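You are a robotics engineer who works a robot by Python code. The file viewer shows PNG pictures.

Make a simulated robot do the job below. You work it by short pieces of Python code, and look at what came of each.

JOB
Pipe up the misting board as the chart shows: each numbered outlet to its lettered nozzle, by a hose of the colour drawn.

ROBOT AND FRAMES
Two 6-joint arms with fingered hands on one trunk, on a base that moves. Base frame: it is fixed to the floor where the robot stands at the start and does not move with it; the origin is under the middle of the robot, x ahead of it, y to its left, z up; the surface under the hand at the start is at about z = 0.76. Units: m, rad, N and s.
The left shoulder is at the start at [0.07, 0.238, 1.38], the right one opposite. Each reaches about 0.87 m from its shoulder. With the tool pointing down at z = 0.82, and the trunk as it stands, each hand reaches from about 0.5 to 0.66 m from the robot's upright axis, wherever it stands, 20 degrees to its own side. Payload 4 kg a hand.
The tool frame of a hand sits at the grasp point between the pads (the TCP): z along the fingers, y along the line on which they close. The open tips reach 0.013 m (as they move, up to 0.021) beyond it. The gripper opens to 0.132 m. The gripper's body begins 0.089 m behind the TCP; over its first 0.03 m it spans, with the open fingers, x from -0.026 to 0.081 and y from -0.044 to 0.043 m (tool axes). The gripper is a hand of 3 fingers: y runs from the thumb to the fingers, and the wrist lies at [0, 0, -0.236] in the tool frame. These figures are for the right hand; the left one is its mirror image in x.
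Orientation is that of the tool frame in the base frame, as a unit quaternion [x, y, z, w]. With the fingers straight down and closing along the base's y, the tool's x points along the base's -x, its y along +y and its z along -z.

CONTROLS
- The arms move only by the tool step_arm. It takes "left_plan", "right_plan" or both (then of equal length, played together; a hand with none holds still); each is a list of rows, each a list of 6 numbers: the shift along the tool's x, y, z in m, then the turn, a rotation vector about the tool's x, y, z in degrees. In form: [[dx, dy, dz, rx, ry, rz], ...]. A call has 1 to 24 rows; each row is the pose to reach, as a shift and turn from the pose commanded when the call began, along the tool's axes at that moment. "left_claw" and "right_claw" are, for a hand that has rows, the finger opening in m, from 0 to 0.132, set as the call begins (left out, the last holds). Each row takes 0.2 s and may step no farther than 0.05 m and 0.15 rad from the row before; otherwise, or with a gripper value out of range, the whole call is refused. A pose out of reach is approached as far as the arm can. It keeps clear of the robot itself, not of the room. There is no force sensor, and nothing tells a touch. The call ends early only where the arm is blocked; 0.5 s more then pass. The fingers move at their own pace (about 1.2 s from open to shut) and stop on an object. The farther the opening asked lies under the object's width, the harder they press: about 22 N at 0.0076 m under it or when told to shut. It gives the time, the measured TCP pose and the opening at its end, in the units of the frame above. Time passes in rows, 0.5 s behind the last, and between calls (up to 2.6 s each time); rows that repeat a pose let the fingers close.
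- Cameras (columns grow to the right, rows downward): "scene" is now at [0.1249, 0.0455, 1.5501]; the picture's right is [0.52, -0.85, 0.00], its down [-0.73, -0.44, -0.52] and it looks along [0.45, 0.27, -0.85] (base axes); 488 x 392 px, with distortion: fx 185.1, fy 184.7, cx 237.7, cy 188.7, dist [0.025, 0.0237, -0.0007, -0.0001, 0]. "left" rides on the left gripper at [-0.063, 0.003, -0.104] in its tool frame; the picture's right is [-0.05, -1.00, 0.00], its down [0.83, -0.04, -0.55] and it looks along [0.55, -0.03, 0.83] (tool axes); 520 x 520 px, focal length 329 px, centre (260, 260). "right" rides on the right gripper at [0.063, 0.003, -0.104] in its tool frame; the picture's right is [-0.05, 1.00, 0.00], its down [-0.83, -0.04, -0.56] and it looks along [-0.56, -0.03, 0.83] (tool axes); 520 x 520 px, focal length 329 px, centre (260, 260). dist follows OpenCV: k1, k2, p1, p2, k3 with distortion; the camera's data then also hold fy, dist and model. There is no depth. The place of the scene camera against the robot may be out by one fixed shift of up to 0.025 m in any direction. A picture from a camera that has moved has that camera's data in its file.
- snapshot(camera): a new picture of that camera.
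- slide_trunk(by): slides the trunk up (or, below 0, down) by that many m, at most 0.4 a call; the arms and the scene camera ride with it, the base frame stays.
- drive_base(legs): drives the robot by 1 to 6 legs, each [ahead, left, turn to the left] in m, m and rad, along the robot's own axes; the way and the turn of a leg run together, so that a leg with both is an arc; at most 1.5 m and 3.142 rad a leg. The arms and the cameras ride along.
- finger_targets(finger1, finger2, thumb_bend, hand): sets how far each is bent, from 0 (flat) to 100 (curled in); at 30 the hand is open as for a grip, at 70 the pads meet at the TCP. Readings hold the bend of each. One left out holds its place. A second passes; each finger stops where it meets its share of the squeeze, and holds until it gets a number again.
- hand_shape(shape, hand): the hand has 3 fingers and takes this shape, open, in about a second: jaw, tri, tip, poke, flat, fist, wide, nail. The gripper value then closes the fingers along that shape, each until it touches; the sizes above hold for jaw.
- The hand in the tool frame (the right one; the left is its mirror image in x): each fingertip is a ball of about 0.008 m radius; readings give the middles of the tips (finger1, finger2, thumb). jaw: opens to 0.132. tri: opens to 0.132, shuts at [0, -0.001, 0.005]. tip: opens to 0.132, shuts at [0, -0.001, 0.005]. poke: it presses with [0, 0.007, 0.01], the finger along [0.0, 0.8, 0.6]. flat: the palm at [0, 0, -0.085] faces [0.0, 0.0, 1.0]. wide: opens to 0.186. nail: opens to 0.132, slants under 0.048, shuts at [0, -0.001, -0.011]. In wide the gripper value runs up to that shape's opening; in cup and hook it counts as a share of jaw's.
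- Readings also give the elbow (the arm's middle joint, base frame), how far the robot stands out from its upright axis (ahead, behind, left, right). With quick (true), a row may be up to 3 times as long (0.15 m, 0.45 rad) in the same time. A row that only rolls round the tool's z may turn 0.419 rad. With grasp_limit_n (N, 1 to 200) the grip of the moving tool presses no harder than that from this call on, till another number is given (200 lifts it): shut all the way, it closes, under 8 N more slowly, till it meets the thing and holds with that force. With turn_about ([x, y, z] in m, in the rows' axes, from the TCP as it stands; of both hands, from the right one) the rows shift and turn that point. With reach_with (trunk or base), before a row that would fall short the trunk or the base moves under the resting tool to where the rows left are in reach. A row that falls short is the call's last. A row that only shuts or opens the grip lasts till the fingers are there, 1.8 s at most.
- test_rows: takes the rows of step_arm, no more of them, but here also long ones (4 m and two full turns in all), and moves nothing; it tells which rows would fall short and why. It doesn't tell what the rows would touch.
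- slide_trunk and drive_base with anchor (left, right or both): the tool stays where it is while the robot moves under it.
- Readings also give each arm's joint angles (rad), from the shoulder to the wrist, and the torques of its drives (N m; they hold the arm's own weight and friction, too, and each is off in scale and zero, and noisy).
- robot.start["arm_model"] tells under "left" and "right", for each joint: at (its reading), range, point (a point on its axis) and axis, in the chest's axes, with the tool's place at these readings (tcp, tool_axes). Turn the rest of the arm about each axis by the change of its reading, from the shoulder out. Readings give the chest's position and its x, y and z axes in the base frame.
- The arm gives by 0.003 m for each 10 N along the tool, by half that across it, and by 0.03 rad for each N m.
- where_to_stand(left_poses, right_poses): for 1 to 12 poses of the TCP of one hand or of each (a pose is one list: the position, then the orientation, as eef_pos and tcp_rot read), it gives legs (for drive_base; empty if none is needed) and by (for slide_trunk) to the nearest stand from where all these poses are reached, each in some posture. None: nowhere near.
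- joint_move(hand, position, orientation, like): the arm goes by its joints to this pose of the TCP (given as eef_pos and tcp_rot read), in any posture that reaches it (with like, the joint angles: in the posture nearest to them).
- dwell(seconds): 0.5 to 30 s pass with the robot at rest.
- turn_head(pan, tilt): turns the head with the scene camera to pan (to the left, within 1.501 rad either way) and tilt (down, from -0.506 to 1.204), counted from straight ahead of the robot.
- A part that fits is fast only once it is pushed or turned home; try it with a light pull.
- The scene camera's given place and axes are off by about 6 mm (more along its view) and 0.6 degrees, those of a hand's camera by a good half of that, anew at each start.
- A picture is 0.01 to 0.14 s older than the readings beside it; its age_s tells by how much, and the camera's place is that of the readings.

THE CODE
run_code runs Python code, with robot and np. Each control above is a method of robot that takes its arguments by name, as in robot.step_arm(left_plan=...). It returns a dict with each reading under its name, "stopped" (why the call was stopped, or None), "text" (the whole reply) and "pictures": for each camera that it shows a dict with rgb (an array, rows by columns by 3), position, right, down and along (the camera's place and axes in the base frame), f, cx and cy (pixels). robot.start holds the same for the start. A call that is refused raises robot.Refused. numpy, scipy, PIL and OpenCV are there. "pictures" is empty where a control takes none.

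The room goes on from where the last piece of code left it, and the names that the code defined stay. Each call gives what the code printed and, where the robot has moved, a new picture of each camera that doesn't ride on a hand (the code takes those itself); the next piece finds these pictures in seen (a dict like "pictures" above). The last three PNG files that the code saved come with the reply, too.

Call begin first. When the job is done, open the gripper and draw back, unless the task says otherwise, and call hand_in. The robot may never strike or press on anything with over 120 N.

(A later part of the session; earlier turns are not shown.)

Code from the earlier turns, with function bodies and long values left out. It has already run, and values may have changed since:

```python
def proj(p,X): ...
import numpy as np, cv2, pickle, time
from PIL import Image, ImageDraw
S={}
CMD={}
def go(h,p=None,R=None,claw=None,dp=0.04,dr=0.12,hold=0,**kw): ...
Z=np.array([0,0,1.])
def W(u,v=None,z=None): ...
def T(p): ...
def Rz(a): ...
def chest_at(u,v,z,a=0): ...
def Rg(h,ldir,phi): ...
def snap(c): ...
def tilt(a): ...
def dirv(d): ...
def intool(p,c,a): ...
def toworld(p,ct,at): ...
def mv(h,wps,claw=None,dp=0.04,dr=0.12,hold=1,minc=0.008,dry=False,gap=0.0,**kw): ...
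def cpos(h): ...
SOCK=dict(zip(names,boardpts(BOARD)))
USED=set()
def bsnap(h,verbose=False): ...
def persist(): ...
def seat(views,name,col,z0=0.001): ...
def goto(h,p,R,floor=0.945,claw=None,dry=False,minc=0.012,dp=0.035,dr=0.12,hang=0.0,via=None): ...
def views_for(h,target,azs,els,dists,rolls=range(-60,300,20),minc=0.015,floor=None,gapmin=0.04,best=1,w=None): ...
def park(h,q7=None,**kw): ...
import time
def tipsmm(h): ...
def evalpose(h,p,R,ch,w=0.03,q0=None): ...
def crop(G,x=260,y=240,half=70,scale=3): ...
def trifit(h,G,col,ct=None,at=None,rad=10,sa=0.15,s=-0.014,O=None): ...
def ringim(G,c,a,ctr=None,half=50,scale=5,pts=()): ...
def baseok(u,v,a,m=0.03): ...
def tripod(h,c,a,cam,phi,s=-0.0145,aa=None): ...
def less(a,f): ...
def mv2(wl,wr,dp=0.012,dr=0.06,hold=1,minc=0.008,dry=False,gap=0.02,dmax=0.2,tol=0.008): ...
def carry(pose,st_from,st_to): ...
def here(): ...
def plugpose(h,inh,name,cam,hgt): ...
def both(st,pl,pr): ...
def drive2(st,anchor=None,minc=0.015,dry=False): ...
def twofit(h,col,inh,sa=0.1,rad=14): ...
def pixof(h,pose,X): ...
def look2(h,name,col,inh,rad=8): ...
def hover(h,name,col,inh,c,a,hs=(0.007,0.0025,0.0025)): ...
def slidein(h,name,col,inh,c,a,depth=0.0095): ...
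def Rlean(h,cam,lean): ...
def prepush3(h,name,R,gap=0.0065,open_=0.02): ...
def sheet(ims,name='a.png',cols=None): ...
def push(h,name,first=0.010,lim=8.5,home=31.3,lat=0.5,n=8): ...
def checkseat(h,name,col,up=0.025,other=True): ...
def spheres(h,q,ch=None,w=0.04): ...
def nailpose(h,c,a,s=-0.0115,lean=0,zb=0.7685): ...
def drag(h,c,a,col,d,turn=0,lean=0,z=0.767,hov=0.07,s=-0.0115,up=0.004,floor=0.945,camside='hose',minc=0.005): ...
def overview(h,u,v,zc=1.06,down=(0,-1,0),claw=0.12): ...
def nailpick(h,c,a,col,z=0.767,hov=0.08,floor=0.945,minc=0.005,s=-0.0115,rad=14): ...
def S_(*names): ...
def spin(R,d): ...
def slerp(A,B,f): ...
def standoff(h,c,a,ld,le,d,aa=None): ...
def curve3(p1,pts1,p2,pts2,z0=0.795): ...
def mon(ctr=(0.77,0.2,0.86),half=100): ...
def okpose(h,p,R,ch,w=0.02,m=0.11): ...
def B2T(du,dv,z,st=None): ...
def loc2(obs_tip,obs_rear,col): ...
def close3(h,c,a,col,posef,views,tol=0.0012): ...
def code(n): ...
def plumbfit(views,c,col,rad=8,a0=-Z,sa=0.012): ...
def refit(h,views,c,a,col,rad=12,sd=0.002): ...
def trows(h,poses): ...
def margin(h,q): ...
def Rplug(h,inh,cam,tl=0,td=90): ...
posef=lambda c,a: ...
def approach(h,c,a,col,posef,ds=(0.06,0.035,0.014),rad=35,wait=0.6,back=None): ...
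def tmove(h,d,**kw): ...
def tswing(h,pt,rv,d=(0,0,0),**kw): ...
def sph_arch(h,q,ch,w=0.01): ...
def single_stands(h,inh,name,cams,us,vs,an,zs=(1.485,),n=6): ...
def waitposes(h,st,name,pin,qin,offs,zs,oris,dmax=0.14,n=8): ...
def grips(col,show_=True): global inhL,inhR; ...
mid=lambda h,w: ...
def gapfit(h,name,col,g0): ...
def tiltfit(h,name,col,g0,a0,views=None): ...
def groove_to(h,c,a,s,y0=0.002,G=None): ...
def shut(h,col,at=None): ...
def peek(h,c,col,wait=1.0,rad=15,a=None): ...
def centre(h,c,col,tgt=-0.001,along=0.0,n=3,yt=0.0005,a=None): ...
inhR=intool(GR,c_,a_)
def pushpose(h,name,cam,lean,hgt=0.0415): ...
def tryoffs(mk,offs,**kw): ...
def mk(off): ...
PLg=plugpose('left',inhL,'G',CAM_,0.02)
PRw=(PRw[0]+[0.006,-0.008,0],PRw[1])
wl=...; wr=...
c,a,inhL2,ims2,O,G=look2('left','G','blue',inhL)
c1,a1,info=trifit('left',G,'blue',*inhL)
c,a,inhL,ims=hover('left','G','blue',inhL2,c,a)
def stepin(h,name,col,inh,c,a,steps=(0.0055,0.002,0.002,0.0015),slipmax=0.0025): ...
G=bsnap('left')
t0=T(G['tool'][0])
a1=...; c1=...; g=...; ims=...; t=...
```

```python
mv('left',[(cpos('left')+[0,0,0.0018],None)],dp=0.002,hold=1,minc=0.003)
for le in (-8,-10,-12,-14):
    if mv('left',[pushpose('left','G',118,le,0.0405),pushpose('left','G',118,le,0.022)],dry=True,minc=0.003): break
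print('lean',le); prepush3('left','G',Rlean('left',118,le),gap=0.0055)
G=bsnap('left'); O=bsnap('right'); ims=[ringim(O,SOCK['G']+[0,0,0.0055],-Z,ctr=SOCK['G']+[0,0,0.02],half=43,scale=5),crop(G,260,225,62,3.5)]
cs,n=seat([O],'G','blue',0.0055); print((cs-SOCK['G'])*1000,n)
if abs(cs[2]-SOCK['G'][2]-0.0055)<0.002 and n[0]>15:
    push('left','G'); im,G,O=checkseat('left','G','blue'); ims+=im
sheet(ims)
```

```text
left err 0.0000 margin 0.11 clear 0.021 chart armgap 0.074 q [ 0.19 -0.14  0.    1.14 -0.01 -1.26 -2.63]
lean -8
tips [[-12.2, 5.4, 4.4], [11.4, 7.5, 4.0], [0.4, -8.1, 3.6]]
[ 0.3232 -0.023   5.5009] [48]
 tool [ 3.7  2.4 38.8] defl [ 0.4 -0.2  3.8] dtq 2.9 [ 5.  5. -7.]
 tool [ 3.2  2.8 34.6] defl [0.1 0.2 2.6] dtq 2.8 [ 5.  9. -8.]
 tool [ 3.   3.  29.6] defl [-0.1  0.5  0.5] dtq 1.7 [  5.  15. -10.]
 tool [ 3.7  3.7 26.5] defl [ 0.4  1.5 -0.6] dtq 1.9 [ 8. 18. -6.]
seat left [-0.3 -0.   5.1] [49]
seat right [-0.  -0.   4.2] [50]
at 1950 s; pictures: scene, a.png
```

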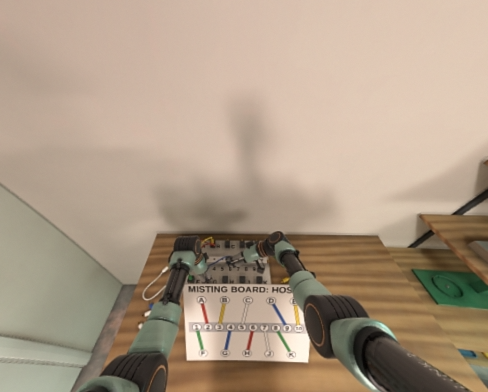

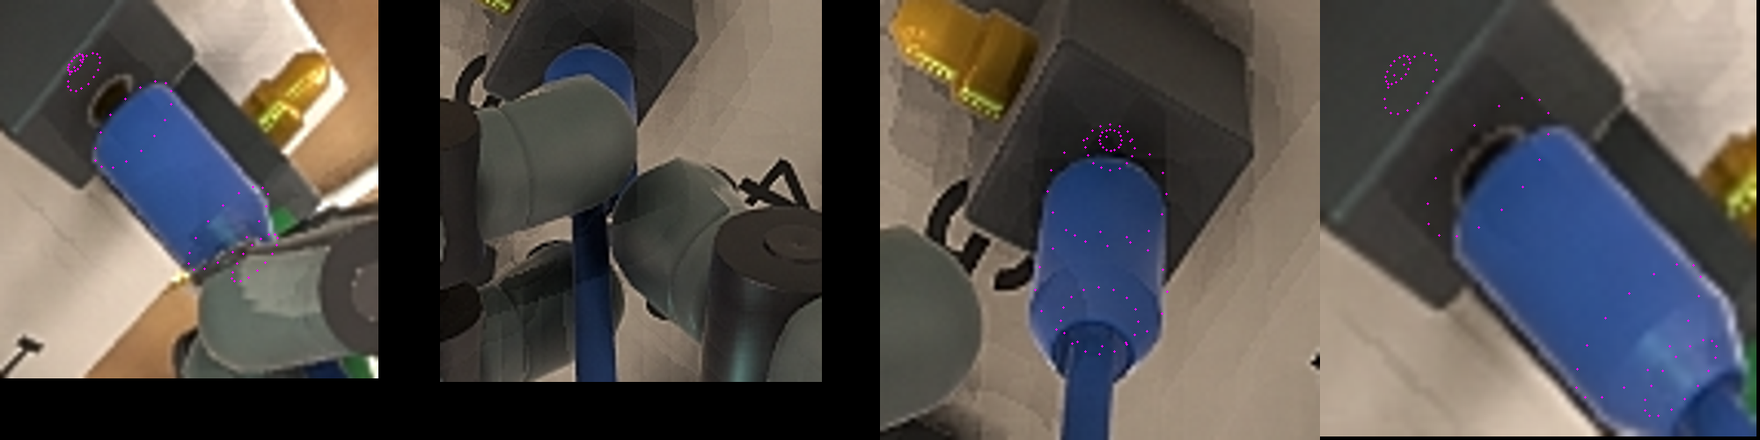

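```python
mv('left',[(cpos('left')+dirv(118)*0.02+[0,0,0.04],None),(cpos('left')+dirv(100)*0.05+[0,0,0.13],None)],dp=0.012,hold=0,minc=0.003)
goto('left',np.array([0.58,0.50,1.07]),Rg('left',-50,35))
GR=snap('right'); c_,a_,info=trifit('right',GR,'blue',*inhR); print(info,S['right_width']); inhR=intool(GR,c_,a_)
S4=single_stands('right',inhR,'4',(-105,-120),(0.14,0.17,0.20),(0.24,0.27,0.30),(20,30))
for x in S4:
    ch=chest_at(*x[0][:3],np.radians(x[0][3])); r=evalpose('right',*pushpose('right','4',x[1],0,0.022),ch,0.01); r2=evalpose('right',*pushpose('right','4',x[1],0,0.06),ch,0.01)
    print(x[:6],'push',None if r is None or r2 is None else (round(min(r[1],r2[1]),2),round(r[2],3)))
sheet([Image.fromarray(GR['rgb']),Image.fromarray(snap('left')['rgb'])])
```

```text
{'n': [35], 'med': 0.27, 'score': 27.9, 's': -0.0158, 'ct': array([ 3.1,  1.8, 20.1]), 'at': array([ 0.197, -0.157,  0.968])} 0.0071
((0.14, 0.24, 1.485, 30), -105, 0.27, 0.082, 'chart', 0.42) push (np.float64(0.25), np.float64(0.08))
((0.14, 0.27, 1.485, 30), -105, 0.4, 0.074, 'chart', 0.59) push (np.float64(0.28), np.float64(0.068))
((0.14, 0.3, 1.485, 30), -105, 0.39, 0.066, 'chart', 0.69) push (np.float64(0.32), np.float64(0.06))
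((0.17, 0.24, 1.485, 30), -105, 0.31, 0.064, 'chart', 0.73) push (np.float64(0.19), np.float64(0.063))
((0.17, 0.27, 1.485, 30), -105, 0.36, 0.057, 'chart', 0.83) push (np.float64(0.24), np.float64(0.055))
((0.17, 0.24, 1.485, 20), -120, 0.14, 0.08, 'chart', 0.45) push (np.float64(0.08), np.float64(0.107))
((0.14, 0.24, 1.485, 30), -120, 0.34, 0.067, 'chart', 0.64) push (np.float64(0.25), np.float64(0.079))
((0.14, 0.27, 1.485, 30), -120, 0.38, 0.059, 'chart', 0.75) push (np.float64(0.28), np.float64(0.067))
((0.14, 0.3, 1.485, 30), -120, 0.42, 0.054, 'chart', 0.82) push (np.float64(0.32), np.float64(0.06))
((0.17, 0.24, 1.485, 30), -120, 0.3, 0.052, 'chart', 0.85) push (np.float64(0.19), np.float64(0.063))
((0.17, 0.27, 1.485, 30), -120, 0.35, 0.046, 'chart', 0.93) push (np.float64(0.24), np.float64(0.055))
at 1955 s; pictures: scene, a.png
```

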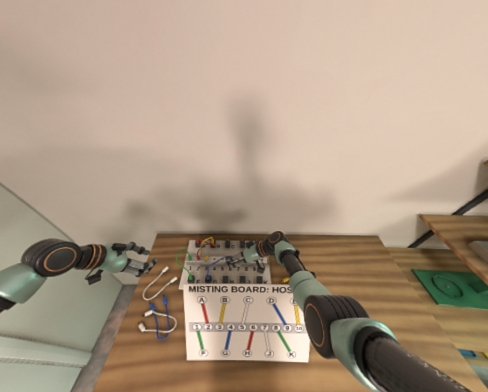

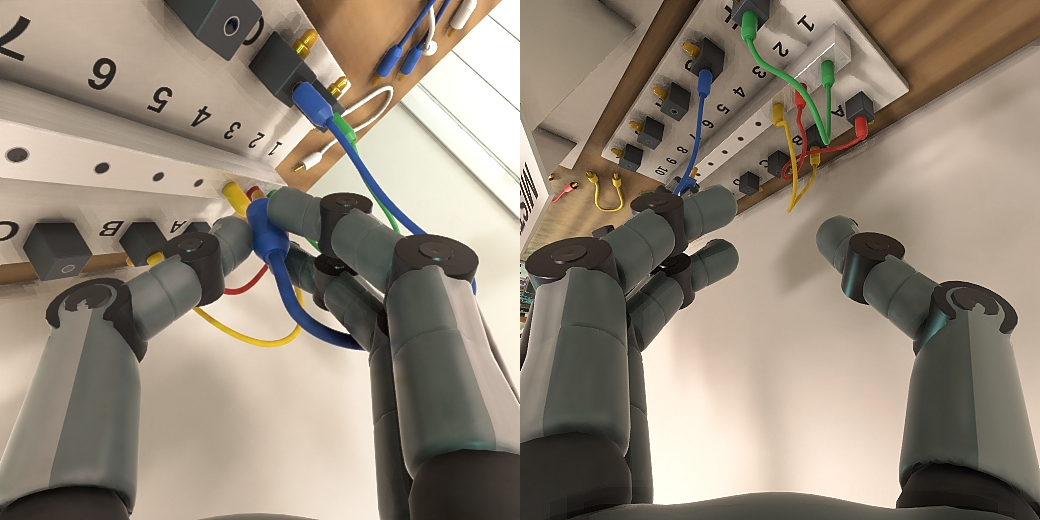

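```python
park('left')
def morph(h,st,pose,fs=((0.4,0.3),(0.75,0.65),(1,1))):
    s0=np.array(here(),float); p0,R0=cpos(h),CMD[h][1]
    for fb,fp in fs:
        s=tuple(s0+(np.array(st)-s0)*fb); wp=[(p0+(pose[0]-p0)*fp,slerp(R0,pose[1],fp))]
        if drive2(s,anchor=h,dry=True) is None: mv(h,wp,dp=0.01,dr=0.05,hold=0); drive2(s,anchor=h)
        else: drive2(s,anchor=h); mv(h,wp,dp=0.01,dr=0.05,hold=0)
CAM_=-115; P4=plugpose('right',inhR,'4',CAM_,0.04); P4=(P4[0]+[-0.01,-0.02,0],P4[1]); print(P4[0],cpos('right'))
morph('right',(0.15,0.265,1.485,30),P4)
GR=bsnap('right'); c_,a_,info=trifit('right',GR,'blue',*inhR); print(info,S['right_width']); inhR=intool(GR,c_,a_)
vs=views_for('left',SOCK['4']+[0,0,0.015],[150,135,120,165],[35,45,55],[0.22,0.26,0.3],floor=0.945,best=6,rolls=range(-60,80,20))
for v in vs: print({k:(round(float(v[k]),3)) for k in('az','el','d','roll','clear','gap')},v['p'])
sheet([Image.fromarray(GR['rgb'])])
```

```text
[0.6996 0.2954 0.8788] [0.658 0.237 0.895]
drive turn (np.float64(0.021), ('right', 'chart'))
at [ 0.151  0.225  1.476 11.746]
drive turn (np.float64(0.042), ('right', 'chart'))
at [ 0.146  0.248  1.482 22.689]
drive turn (np.float64(0.056), ('right', 'chart'))
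at [ 0.149  0.263  1.484 29.679]
{'n': [35], 'med': 0.2, 'score': 30.1, 's': -0.0159, 'ct': array([ 2.8,  2.1, 20.2]), 'at': array([ 0.177, -0.142,  0.974])} 0.007
at 1973 s; pictures: scene, a.png
```

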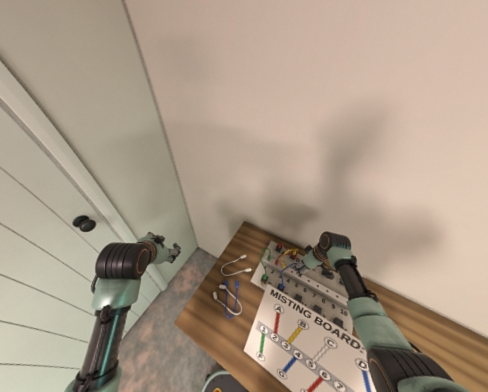

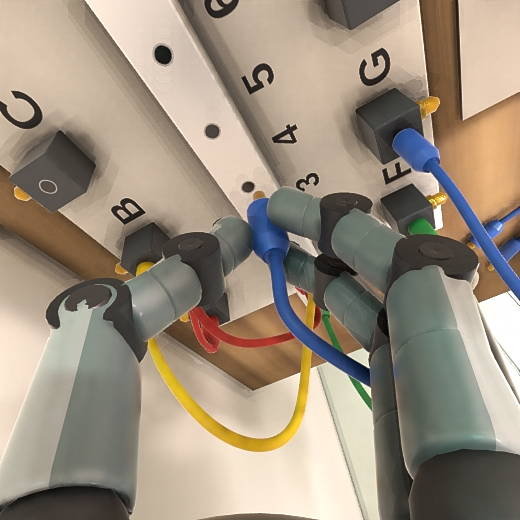

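```python
t0=time.time(); vs=views_for('left',SOCK['4']+[0,0,0.015],[140,130,150,120],[25,35,45],[0.30,0.34,0.38,0.42],floor=0.945,best=8,rolls=range(-180,180,20))
for v in vs: print({k:(round(float(v[k]),3)) for k in('az','el','d','roll','clear','gap')},v['p'])
print(time.time()-t0)
for p,R in [(np.array([0.58,0.50,0.93]),Rg('left',-40,60)@Rz(r)) for r in (-35,0,180,140)]+[(np.array([0.57,0.47,0.95]),Rg('left',-45,65)@Rz(r)) for r in (-35,180)]:
    r=evalpose('left',p,R,chest_at(*here()[:3],np.radians(here()[3])),0.1); print(p,None if r is None else (r[0].round(2),round(r[1],2),round(r[2],3),r[3]),pixof('left',(p,R),SOCK['4']+[0,0,0.01]))
```

```text
{'az': 150.0, 'el': 25.0, 'd': 0.34, 'roll': 80.0, 'clear': 0.043, 'gap': 0.125} [0.5355 0.4093 0.9142]
{'az': 140.0, 'el': 35.0, 'd': 0.34, 'roll': 80.0, 'clear': 0.064, 'gap': 0.112} [0.5686 0.425  0.9462]
{'az': 130.0, 'el': 45.0, 'd': 0.34, 'roll': 20.0, 'clear': 0.065, 'gap': 0.11} [0.6114 0.4305 0.9769]
{'az': 140.0, 'el': 25.0, 'd': 0.38, 'roll': 100.0, 'clear': 0.056, 'gap': 0.165} [0.5247 0.4607 0.9289]
{'az': 130.0, 'el': 25.0, 'd': 0.38, 'roll': 120.0, 'clear': 0.092, 'gap': 0.172} [0.5515 0.4907 0.9267]
{'az': 150.0, 'el': 25.0, 'd': 0.38, 'roll': 60.0, 'clear': 0.034, 'gap': 0.164} [0.5056 0.4284 0.9328]
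{'az': 120.0, 'el': 25.0, 'd': 0.38, 'roll': -80.0, 'clear': 0.126, 'gap': 0.186} [0.5961 0.5219 0.9265]
{'az': 140.0, 'el': 35.0, 'd': 0.38, 'roll': 80.0, 'clear': 0.048, 'gap': 0.148} [0.5435 0.4461 0.9691]
9.495274543762207
[0.58 0.5  0.93] (array([ 0.1 , -0.11,  0.  ,  1.17,  1.01, -1.08, -2.61]), np.float64(0.15), np.float64(0.074), 'chart') (array([201.,  83.]), 0.355)
[0.58 0.5  0.93] None (array([196., 122.]), 0.362)
[0.58 0.5  0.93] (array([ 0.1 , -0.11,  0.  ,  1.17,  1.01, -1.08, -0.08]), np.float64(0.15), np.float64(0.079), 'chart') (array([315., 113.]), 0.36)
[0.58 0.5  0.93] (array([ 0.1 , -0.11,  0.  ,  1.17,  1.01, -1.08,  0.62]), np.float64(0.15), np.float64(0.079), 'chart') (array([301., 153.]), 0.367)
[0.57 0.47 0.95] (array([ 0.06, -0.13,  0.  ,  1.21,  1.08, -1.17, -2.68]), np.float64(0.13), np.float64(0.042), 'chart') (array([269.,  77.]), 0.351)
[0.57 0.47 0.95] (array([ 0.06, -0.13,  0.  ,  1.21,  1.08, -1.17, -0.15]), np.float64(0.13), np.float64(0.047), 'chart') (array([265., 155.]), 0.364)
at 1973 s; pictures: none, as the robot has not moved
```

```python
v=vs[0]; goto('left',v['p'],v['R'],claw=0.10); go('left',hold=1)
P4=plugpose('right',inhR,'4',CAM_,0.018); mv('right',[P4],dp=0.008,dr=0.04,hold=3,minc=0.003)
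c,a,inhR2,ims2,O,G=look2('right','4','blue',inhR); c1,a1,info=trifit('right',G,'blue',*inhR); print('own',((c1+0.0138*a1-SOCK['4'])*1000).round(1),tilt(a1),info)
sheet(ims2+[Image.fromarray(O['rgb']),Image.fromarray(G['rgb'])],cols=4)
```

```text
tip [ 1.   0.  16.8] tilt 1.0 inh [ 2.5  2.3 20.8] [ 0.19 -0.12  0.97] t-cmd [ 1.3 -0.5 -0.8] 51.1 [ 0.   0.1 -0.  -0.1 -0.1 -0.4] 3 8
own [ 1.2 -0.5 17.5] (np.float64(0.1), np.float64(176.0)) {'n': [37], 'med': 0.33, 'score': 28.7, 's': -0.0156, 'ct': array([ 2.8,  2.2, 20. ]), 'at': array([ 0.183, -0.138,  0.973])}
at 1981 s; pictures: scene, a.png
```

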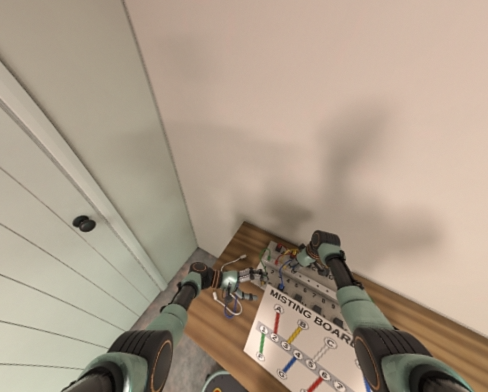

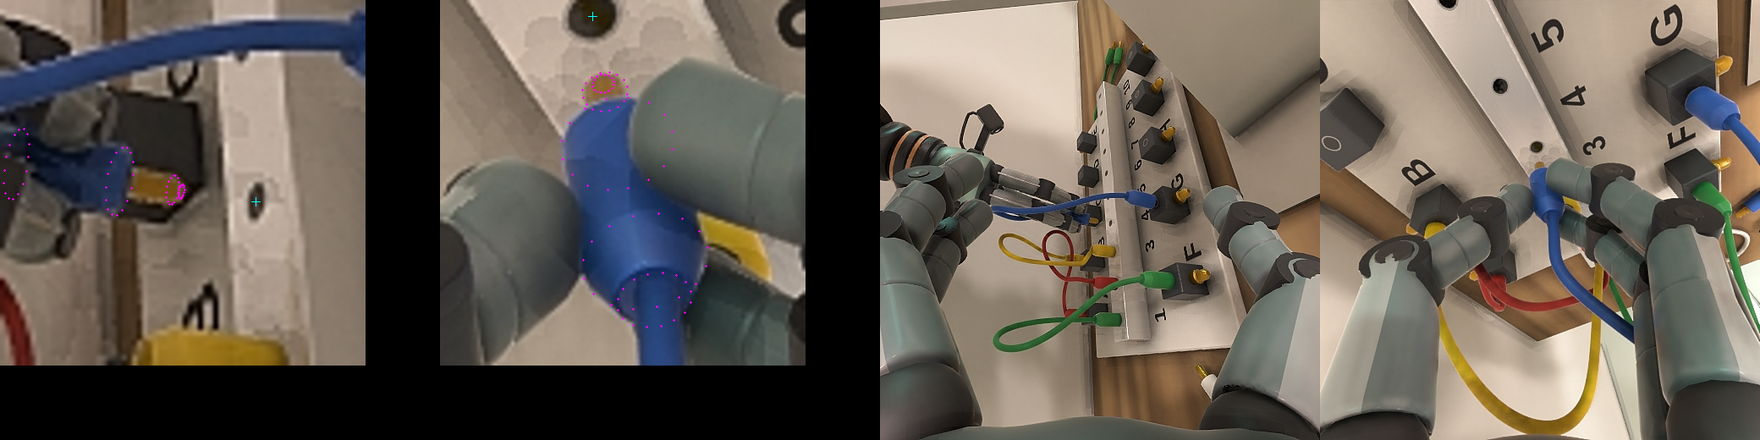

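```python
c,a,inhR,ims=hover('right','4','blue',inhR2,c,a)
if np.linalg.norm((c+0.0138*a-SOCK['4'])[:2])<0.0012: c1,a1,im=stepin('right','4','blue',inhR,c,a,steps=(0.0055,0.002,0.002,0.002,0.0015)); ims+=im
sheet(ims,cols=4)
```

```text
tip [0.4 0.5 7.4] tilt 0.9 inh [ 2.5  2.3 20.7] [ 0.18 -0.12  0.98] t-cmd [ 1.6 -0.2 -0.5] 48.1 [ 0.5 -0.1 -0.1  0.1 -0.2 -0.4] 2 8
tip [-0.7  0.2  2.6] tilt 2.0 inh [ 1.8  2.5 22.4] [ 0.19 -0.11  0.98] t-cmd [ 1.2 -1.1  1.1] 47.2 [ 0.3 -0.1 -0.1  0.1 -0.1 -0.2] 1 7
gap [ 0.3 -0.1 11.3] axis [-0.029  0.009 -1.   ] 50.3 ct [ 2.1  2.3 21.2] [ 0.19 -0.11  0.98] t-cmd [ 1.2 -0.5  0.4] tq 5.91 [10.5 11.3 -9.8]
   rigid gap 10.2 tool off [-0.3  0.7]
gap [ 0.4 -0.3 10.7] axis [-0.038  0.029 -0.999] 43.4 ct [ 2.2  2.6 20.4] [ 0.17 -0.1   0.98] t-cmd [ 1.3 -0.2  1. ] tq 5.3 [10.6 10.1 -9.8]
   rigid gap 8.8 tool off [0.  0.6]
gap [ 0.4 -0.8 10.6] axis [-0.027  0.07  -0.997] 39.5 ct [ 1.9  3.  19.3] [ 0.13 -0.09  0.99] t-cmd [ 1.5 -0.4  1.7] tq 4.71 [ 11.7  10.1 -10.2]
   rigid gap 7.5 tool off [ 0.2 -0. ]
at 1987 s; pictures: scene, a.png
```

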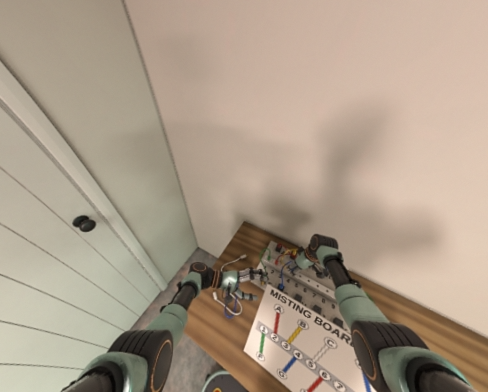

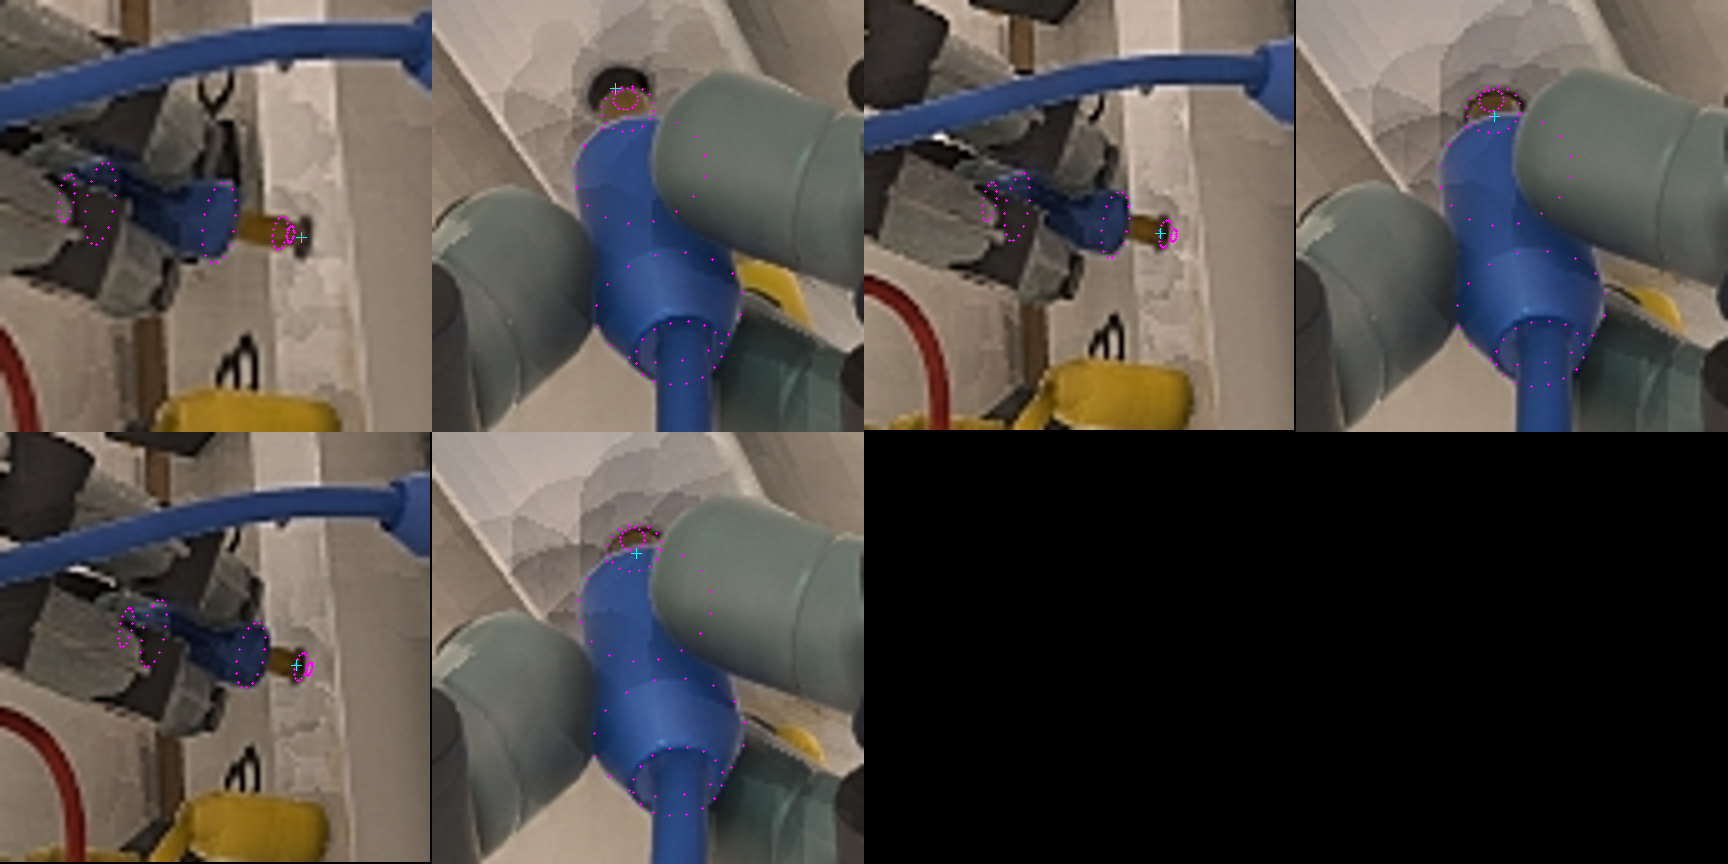

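```python
mv('right',[(cpos('right')+[-0.0005,0.0012,0.0006],None)],dp=0.001,hold=2,minc=0.003); c1,a1,ims=tiltfit('right','4','blue',0.0105,less(a1,0.3)); g=c1[2]-SOCK['4'][2]
go('right',claw=0.0022,hold=2,grasp_limit_n=8); print(S['right_width']); c1,a1,im=tiltfit('right','4','blue',g,a1); ims+=im; g=c1[2]-SOCK['4'][2]
sheet(ims,cols=4)
```

```text
gap [ 0.1 -0.3 11. ] axis [-0.007  0.025 -1.   ] 49.5 ct [ 2.5  2.1 19.7] [ 0.16 -0.12  0.98] t-cmd [ 1.2 -0.3  2.1] tq 5.24 [ 11.7  10.1 -10.2]
0.0059
gap [ 0.1 -0.3 10.9] axis [-0.006  0.027 -1.   ] 47.6 ct [ 2.4  2.1 19.6] [ 0.16 -0.12  0.98] t-cmd [ 1.1 -0.4  2. ] tq 5.34 [ 11.7  10.1 -10.2]
at 1989 s; pictures: scene, a.png
```

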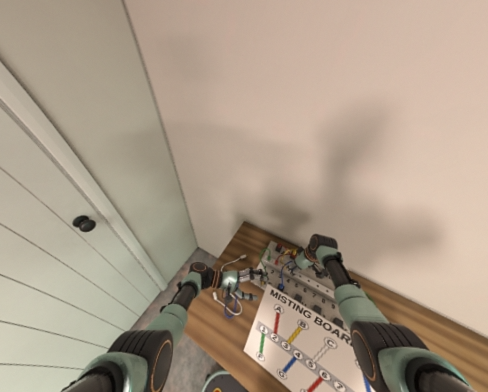

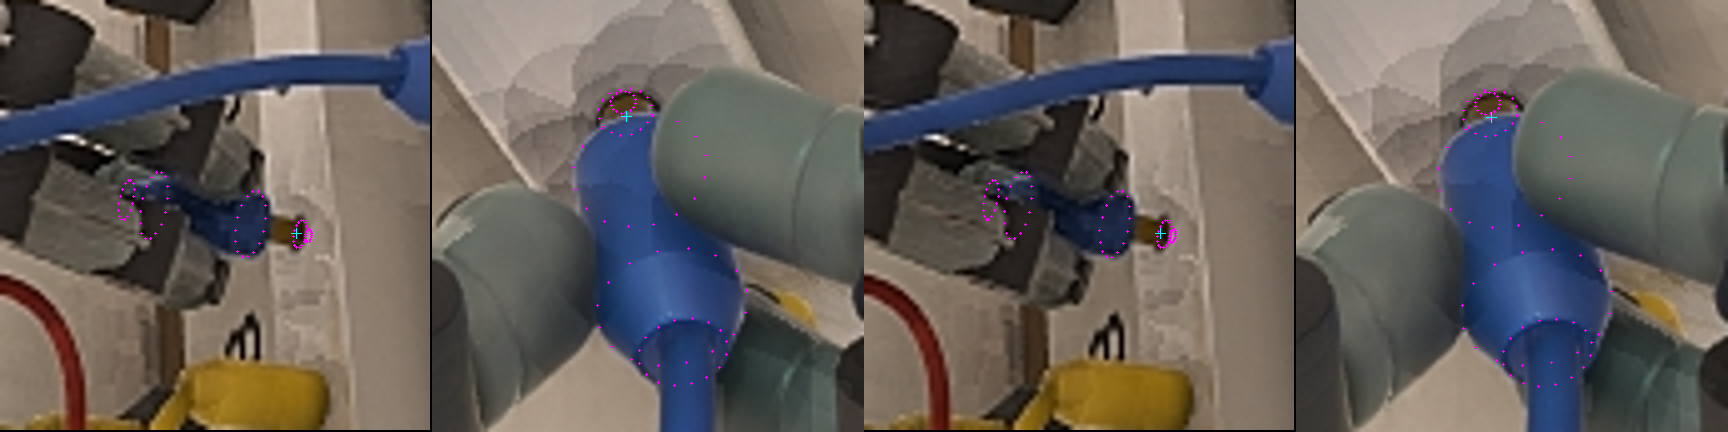

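```python
G=bsnap('right'); O=bsnap('left'); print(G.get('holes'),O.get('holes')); S_('bsnap','boardfix')
def zoom(p,X,half=22,sc=16,gain=1.0):
    m=proj(p,W(X))[0]; x0,y0=int(m[0])-half,int(m[1])-half; im=Image.fromarray(np.clip(p['rgb']*gain,0,255).astype(np.uint8)).crop((x0,y0,x0+2*half,y0+2*half)).resize((2*half*sc,)*2,Image.BICUBIC); return im
sheet([zoom(G,SOCK['4'],22,16,1.8),zoom(O,SOCK['4']+[0,0,0.005],16,22,1.6)])
```

```text
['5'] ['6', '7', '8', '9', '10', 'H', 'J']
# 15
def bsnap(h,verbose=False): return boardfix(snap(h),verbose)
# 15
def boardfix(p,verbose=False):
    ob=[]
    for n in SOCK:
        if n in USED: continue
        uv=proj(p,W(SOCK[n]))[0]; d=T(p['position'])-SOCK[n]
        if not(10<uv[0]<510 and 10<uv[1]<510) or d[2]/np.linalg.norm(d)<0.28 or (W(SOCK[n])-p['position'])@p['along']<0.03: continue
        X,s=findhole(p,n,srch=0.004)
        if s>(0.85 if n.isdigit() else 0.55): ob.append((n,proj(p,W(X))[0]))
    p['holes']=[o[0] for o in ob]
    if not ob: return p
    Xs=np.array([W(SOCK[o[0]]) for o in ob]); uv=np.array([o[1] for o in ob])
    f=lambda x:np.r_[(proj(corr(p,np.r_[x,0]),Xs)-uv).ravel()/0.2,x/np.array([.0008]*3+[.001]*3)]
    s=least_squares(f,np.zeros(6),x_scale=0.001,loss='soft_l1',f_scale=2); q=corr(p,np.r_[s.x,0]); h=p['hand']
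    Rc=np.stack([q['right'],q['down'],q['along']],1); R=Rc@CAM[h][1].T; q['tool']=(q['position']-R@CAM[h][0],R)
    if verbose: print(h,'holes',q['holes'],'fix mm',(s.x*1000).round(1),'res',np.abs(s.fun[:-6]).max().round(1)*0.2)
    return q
at 1989 s; pictures: a.png
```

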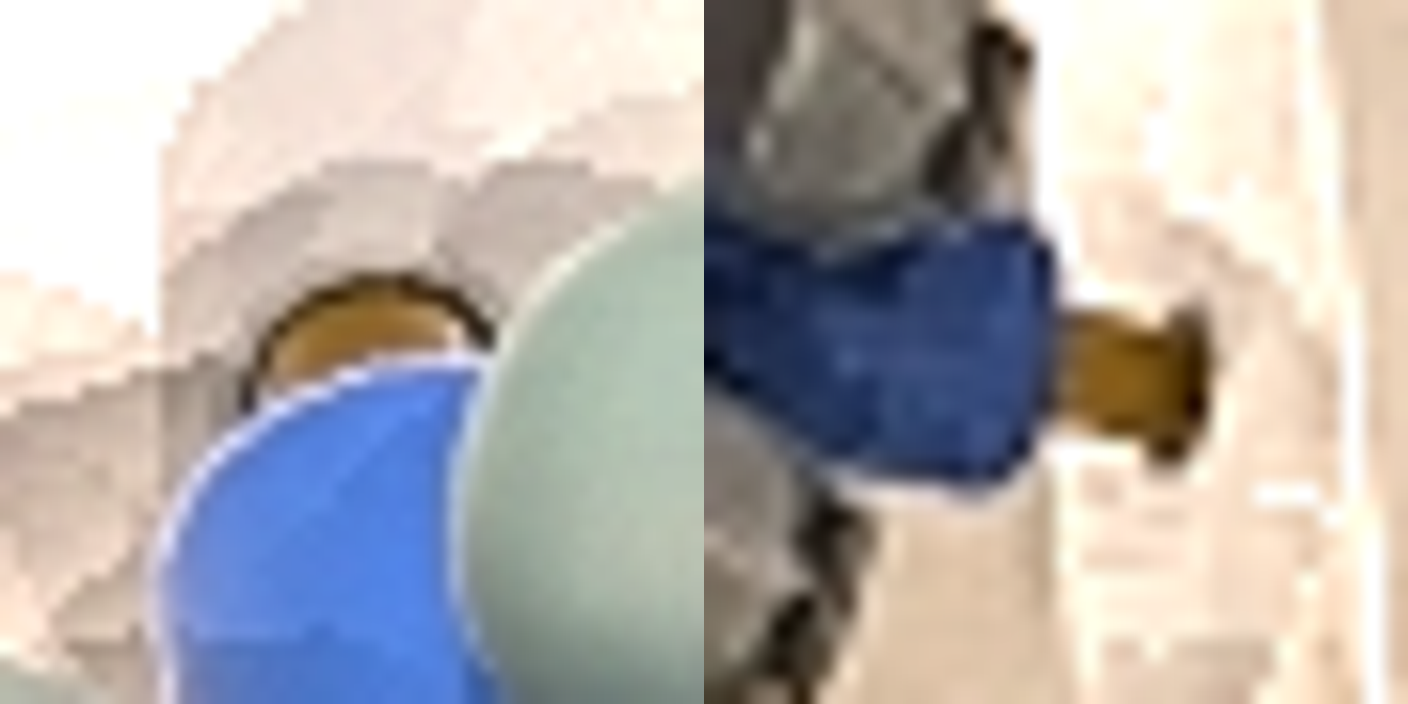

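```python
ims=[]
go('right',claw=0.0022,hold=2,grasp_limit_n=11); print(S['right_width'],tipsmm('right')); c1,a1,im=tiltfit('right','4','blue',g,a1); ims+=im; g=c1[2]-SOCK['4'][2]
if tilt(a1)[0]<6:
  for k in range(2):
    mv('right',[(cpos('right')+[0,0,-0.0018],None)],dp=0.002,hold=2,minc=0.003); gp=g; c1,a1,im=tiltfit('right','4','blue',g-0.001,a1); ims+=im; g=c1[2]-SOCK['4'][2]
    if k and gp-g<0.0005: break
sheet(ims,cols=4)
```

```text
0.0057 [[12.8, 11.7, 4.9], [-12.2, 10.1, 5.2], [1.0, -10.2, 2.7]]
gap [ 0.  -0.3 10.8] axis [-0.006  0.027 -1.   ] 47.5 ct [ 2.3  2.2 19.6] [ 0.16 -0.12  0.98] t-cmd [ 1.1 -0.4  1.9] tq 5.5 [ 11.7  10.1 -10.2]
gap [-0.  -0.5 10.8] axis [-0.001  0.051 -0.999] 36.5 ct [ 2.3  2.6 18.7] [ 0.14 -0.12  0.98] t-cmd [ 1.5 -0.7  2.7] tq 4.35 [11.   9.5 -7.9]
gap [ 0.1 -0.4  8.1] axis [-0.001  0.048 -0.999] 27.2 ct [ 2.7  2.7 18.3] [ 0.14 -0.12  0.98] t-cmd [ 1.7 -0.3  1.5] tq 5.41 [11.   9.5 -7.9]
at 1991 s; pictures: scene, a.png
```

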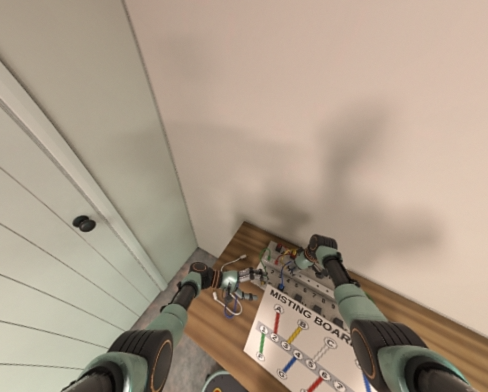

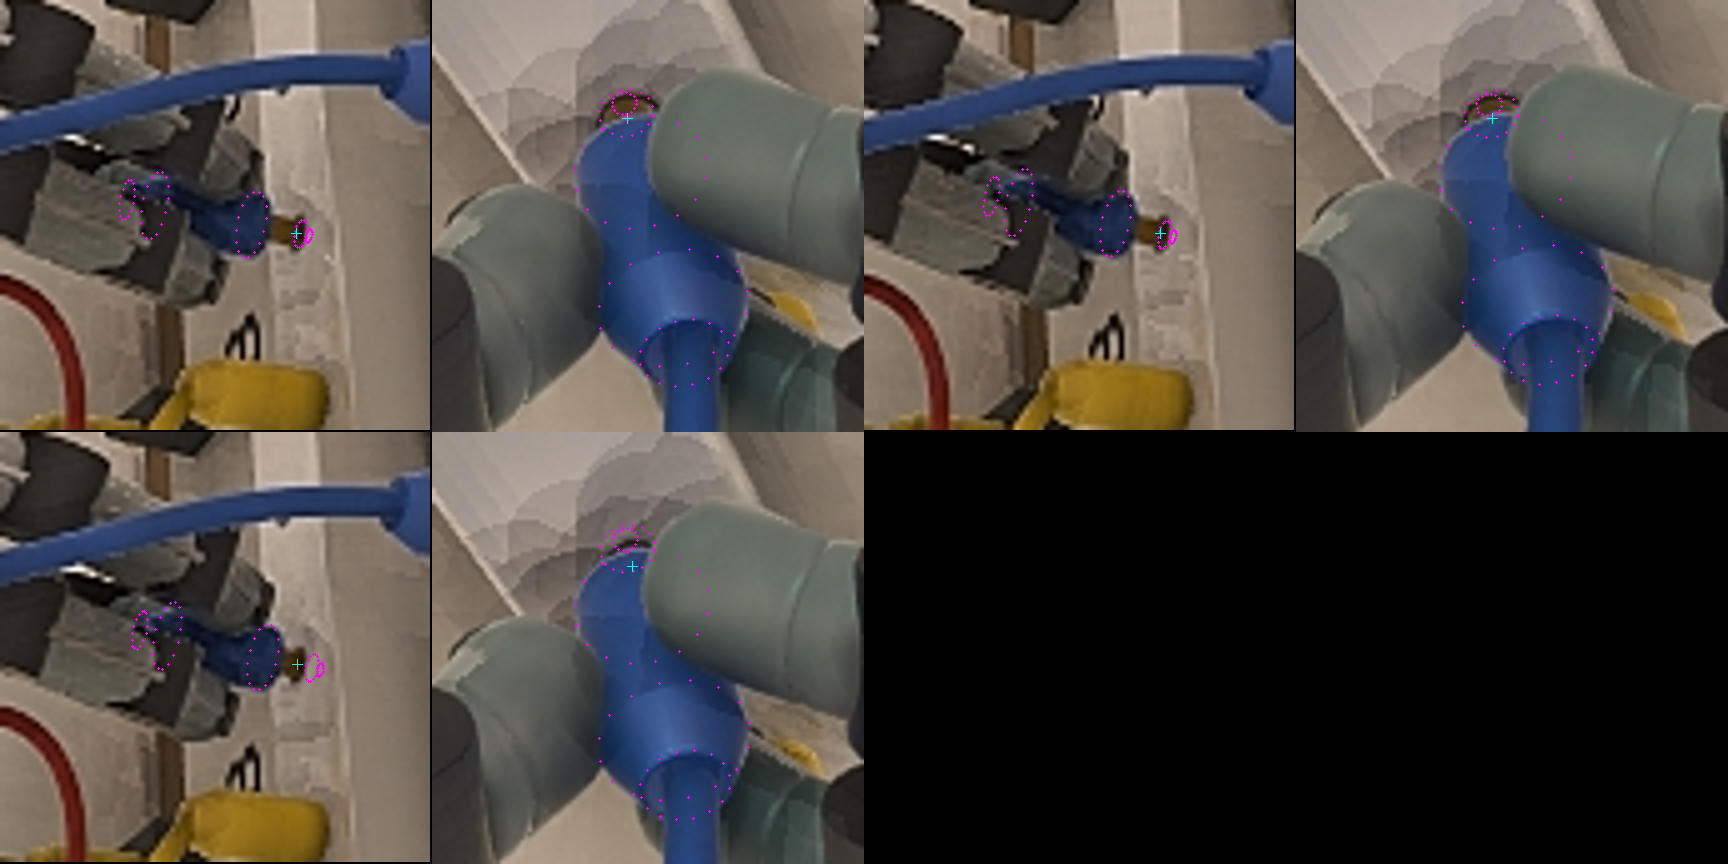

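```python
ims=[]
for k in range(3):
    mv('right',[(cpos('right')+[-0.0002,0.0004,-0.0017],None)],dp=0.002,hold=2,minc=0.003); gp=g; c1,a1,im=tiltfit('right','4','blue',g-0.0012,a1); ims+=im; g=c1[2]-SOCK['4'][2]
    if gp-g<0.0006 or g<0.0058: break
sheet(ims,cols=4)
```

```text
gap [ 0.  -0.3  8. ] axis [-0.006  0.036 -0.999] 30.4 ct [ 2.4  2.7 18.7] [ 0.15 -0.12  0.98] t-cmd [ 1.8 -0.8  3.3] tq 4.24 [11.   9.5 -7.9]
at 1992 s; pictures: scene, a.png
```

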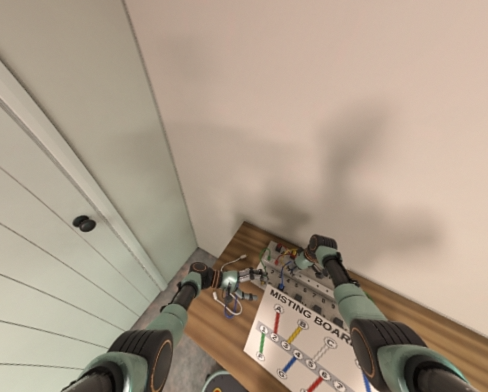

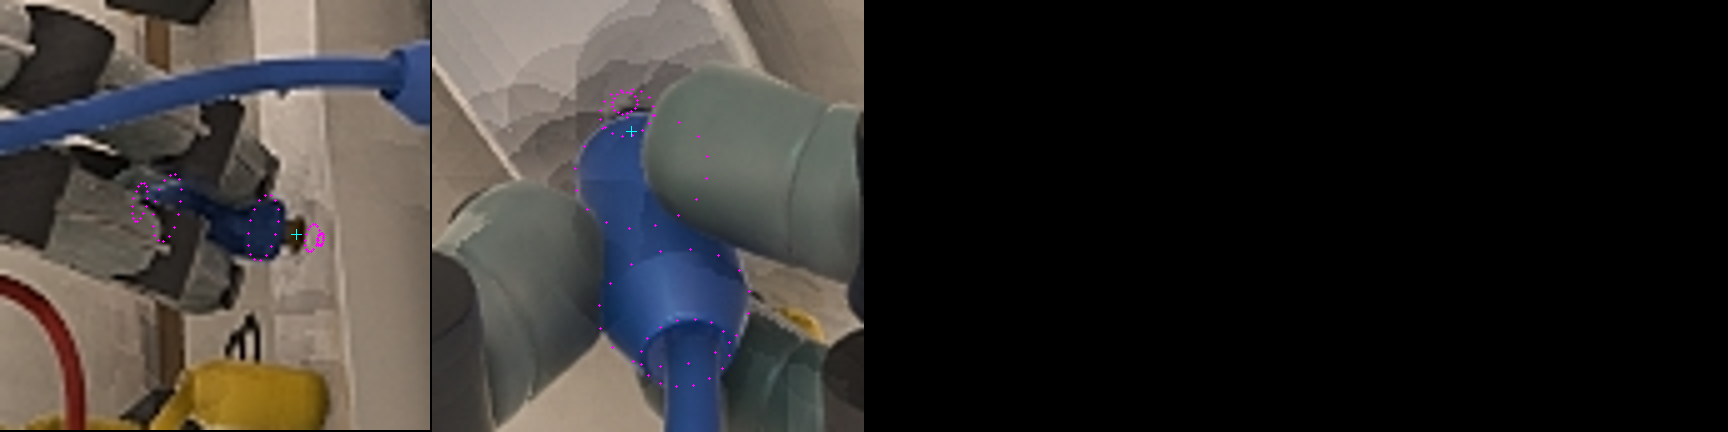

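```python
def pressin(h,name,col,g,a1,n=4,dz=0.0016,gmin=0.006,slip=0.0018):
    ims=[]; s0=None
    for k in range(n):
        mv(h,[(cpos(h)+np.r_[np.clip(a1[:2]*0.012,-0.0005,0.0005),-dz],None)],dp=0.002,hold=2,minc=0.003); c1,a1,im=tiltfit(h,name,col,g-0.0008,a1); ims+=im; g=c1[2]-SOCK[name][2]
        s=intool(bsnap(h),c1,a1)[0][2]; s0=s if s0 is None else s0
        if g<gmin or s0-s>slip: break
    return c1,a1,g,ims[-4:]
c1,a1,g,ims=pressin('right','4','blue',g,a1); sheet(ims)
```

```text
gap [ 0.2 -0.1  5.9] axis [-0.017  0.021 -1.   ] 30.2 ct [ 3.3  2.9 17.8] [ 0.17 -0.12  0.98] t-cmd [ 2.5 -0.1  2.1] tq 4.03 [11.   9.5 -7.9]
at 1992 s; pictures: scene, a.png
```

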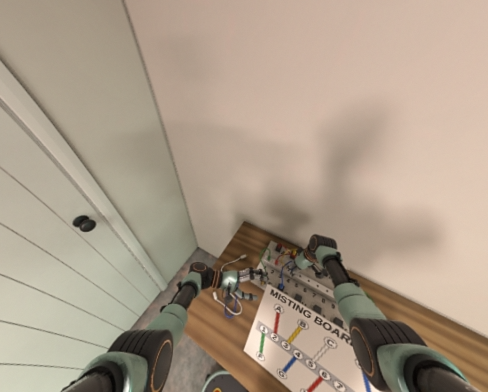

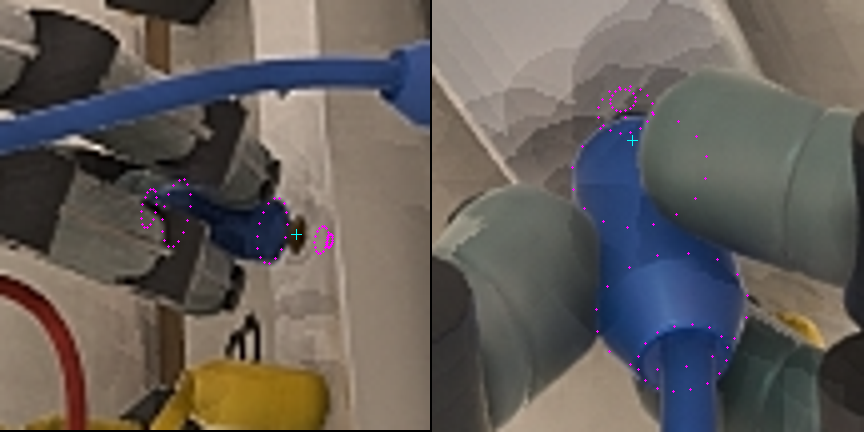

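```python
mv('right',[(cpos('right')+[0,0,0.002],None)],dp=0.002,hold=1,minc=0.003)
go('right',claw=0.02,hold=2,grasp_limit_n=200); print(tipsmm('right')); ims=[crop(snap('right'),260,225,62,3.5)]
prepush3('right','4',Rlean('right',-108,0),gap=0.0055)
G=bsnap('right'); O=bsnap('left'); ims+=[ringim(O,SOCK['4']+[0,0,0.0055],-Z,ctr=SOCK['4']+[0,0,0.02],half=36,scale=6),crop(G,260,225,62,3.5)]
cs,n=seat([O],'4','blue',0.0055); print((cs-SOCK['4'])*1000,n)
if abs(cs[2]-SOCK['4'][2]-0.0055)<0.002 and n[0]>10:
    push('right','4'); im,G,O=checkseat('right','4','blue'); ims+=im
sheet(ims,cols=3)
```

```text
[[11.8, 18.1, 5.0], [-12.5, 18.2, 4.7], [0.1, -20.2, 3.8]]
tips [[12.2, 6.7, 4.5], [-12.2, 7.1, 4.7], [-0.6, -8.0, 3.6]]
[0.0116 0.0208 4.9779] [28]
 tool [ 4.7 -0.8 37.3] defl [0.6 0.1 3.1] dtq 3.4 [ 5.  6. -9.]
 tool [ 4.8 -0.5 36.2] defl [1.1 0.4 5. ] dtq 5.3 [ 6.  6. -8.]
 tool [ 5.4 -0.8 34.6] defl [2.1 0.2 6.4] dtq 6.3 [ 6.  7. -7.]
 tool [ 3.8 -0.5 30. ] defl [1.2 0.6 3.7] dtq 3.8 [ 4.  5. -8.]
 tool [ 4.3 -0.8 30.6] defl [1.5 0.4 6.4] dtq 6.0 [ 5.  6. -9.]
seat right [-0.2  0.3 -0.2] [42]
seat left [0.  0.1 0.6] [28]
at 2009 s; pictures: scene, a.png
```

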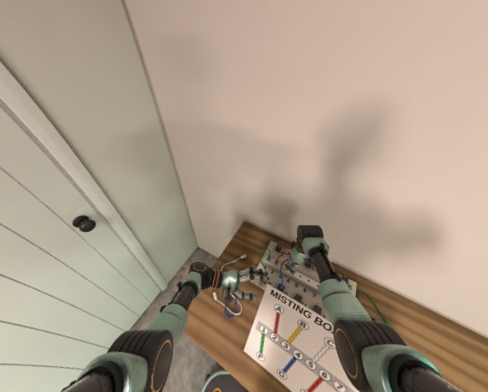

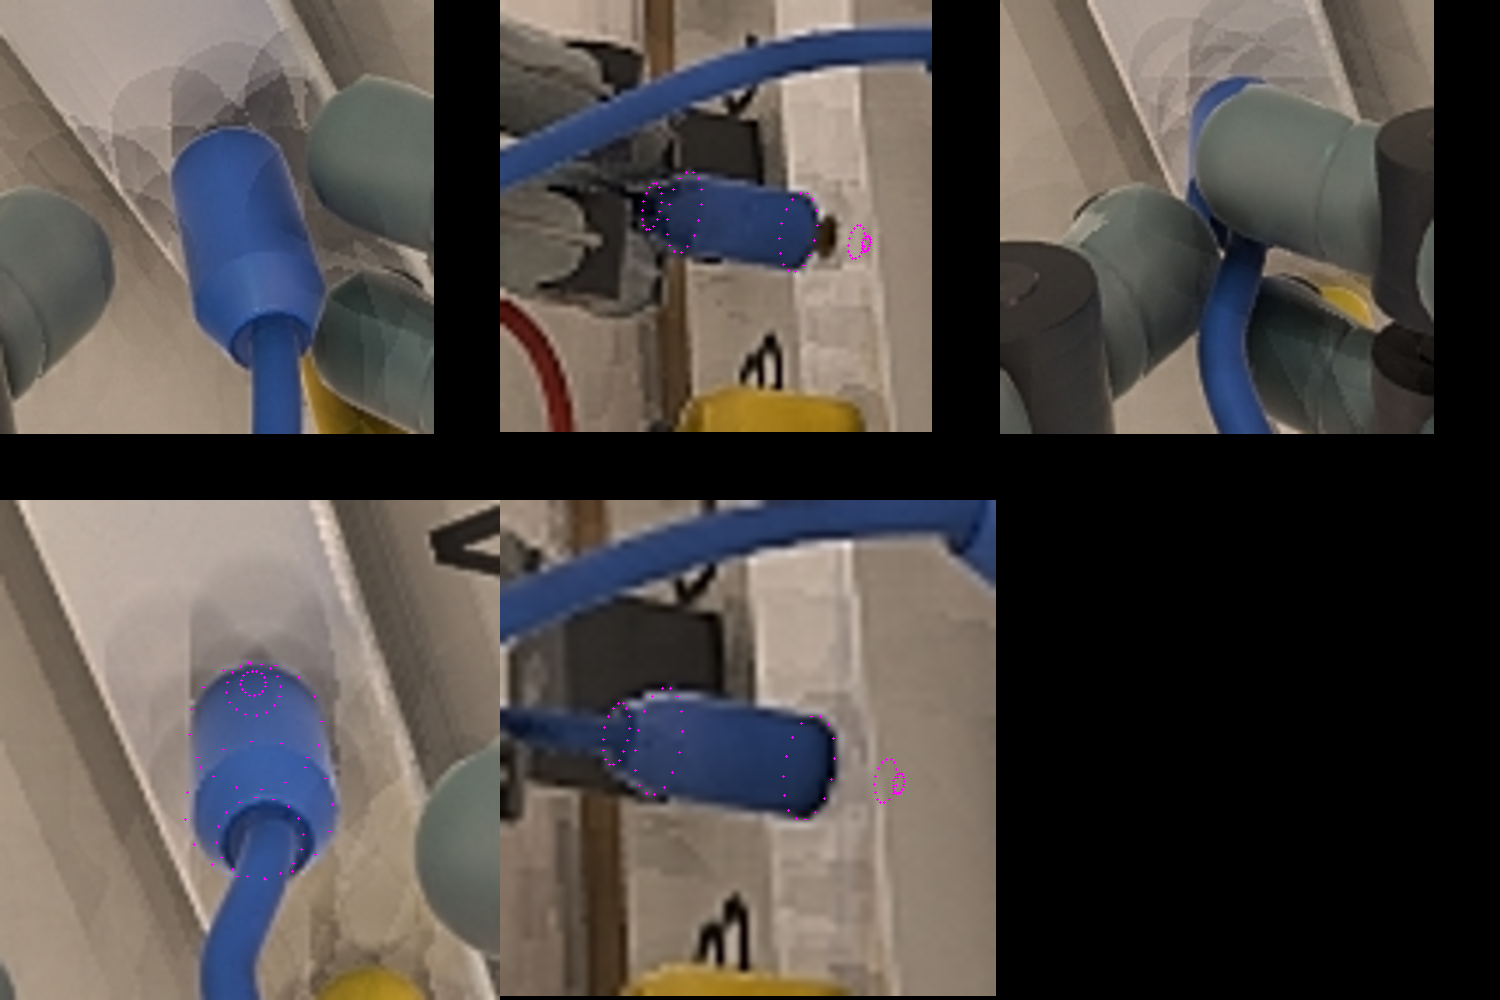

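```python
USED.add('4'); USED.add('G'); persist()
mv('right',[(cpos('right')+dirv(-108)*0.025+[0,0,0.03],None),(cpos('right')+dirv(-108)*0.05+[0,0,0.075],None)],dp=0.012,hold=0,minc=0.003)
for st in (here(),(0.14,0.29,1.485,33),(0.12,0.30,1.485,33)):
  ch=chest_at(*st[:3],np.radians(st[3]))
  for cam in (-150,-135,-120):
    rs=[evalpose('right',*pushpose('right','G',cam,0,hh),ch,0.03) for hh in (0.022,0.09)]
    print(np.round(st,2),baseok(st[0],st[1],st[3]),cam,[None if r is None else (round(float(r[1]),2),round(float(r[2]),3),r[3]) for r in rs])
```

```text
[ 0.15  0.26  1.48 29.68] True -150 [(0.11, 0.031, 'chart'), (0.08, 0.024, 'chart')]
[ 0.15  0.26  1.48 29.68] True -135 [(0.11, 0.031, 'chart'), (0.08, 0.035, 'chart')]
[ 0.15  0.26  1.48 29.68] True -120 [(0.11, 0.031, 'chart'), (0.08, 0.048, 'chart')]
[ 0.14  0.29  1.48 33.  ] True -150 [(0.22, 0.029, 'chart'), (0.22, 0.024, 'chart')]
[ 0.14  0.29  1.48 33.  ] True -135 [(0.22, 0.03, 'chart'), (0.22, 0.035, 'chart')]
[ 0.14  0.29  1.48 33.  ] True -120 [(0.22, 0.03, 'chart'), (0.21, 0.048, 'chart')]
[ 0.12  0.3   1.48 33.  ] True -150 [(0.27, 0.03, 'chart'), (0.27, 0.024, 'chart')]
[ 0.12  0.3   1.48 33.  ] True -135 [(0.27, 0.03, 'chart'), (0.27, 0.035, 'chart')]
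[ 0.12  0.3   1.48 33.  ] True -120 [(0.27, 0.03, 'chart'), (0.27, 0.048, 'chart')]
at 2012 s; pictures: scene
```

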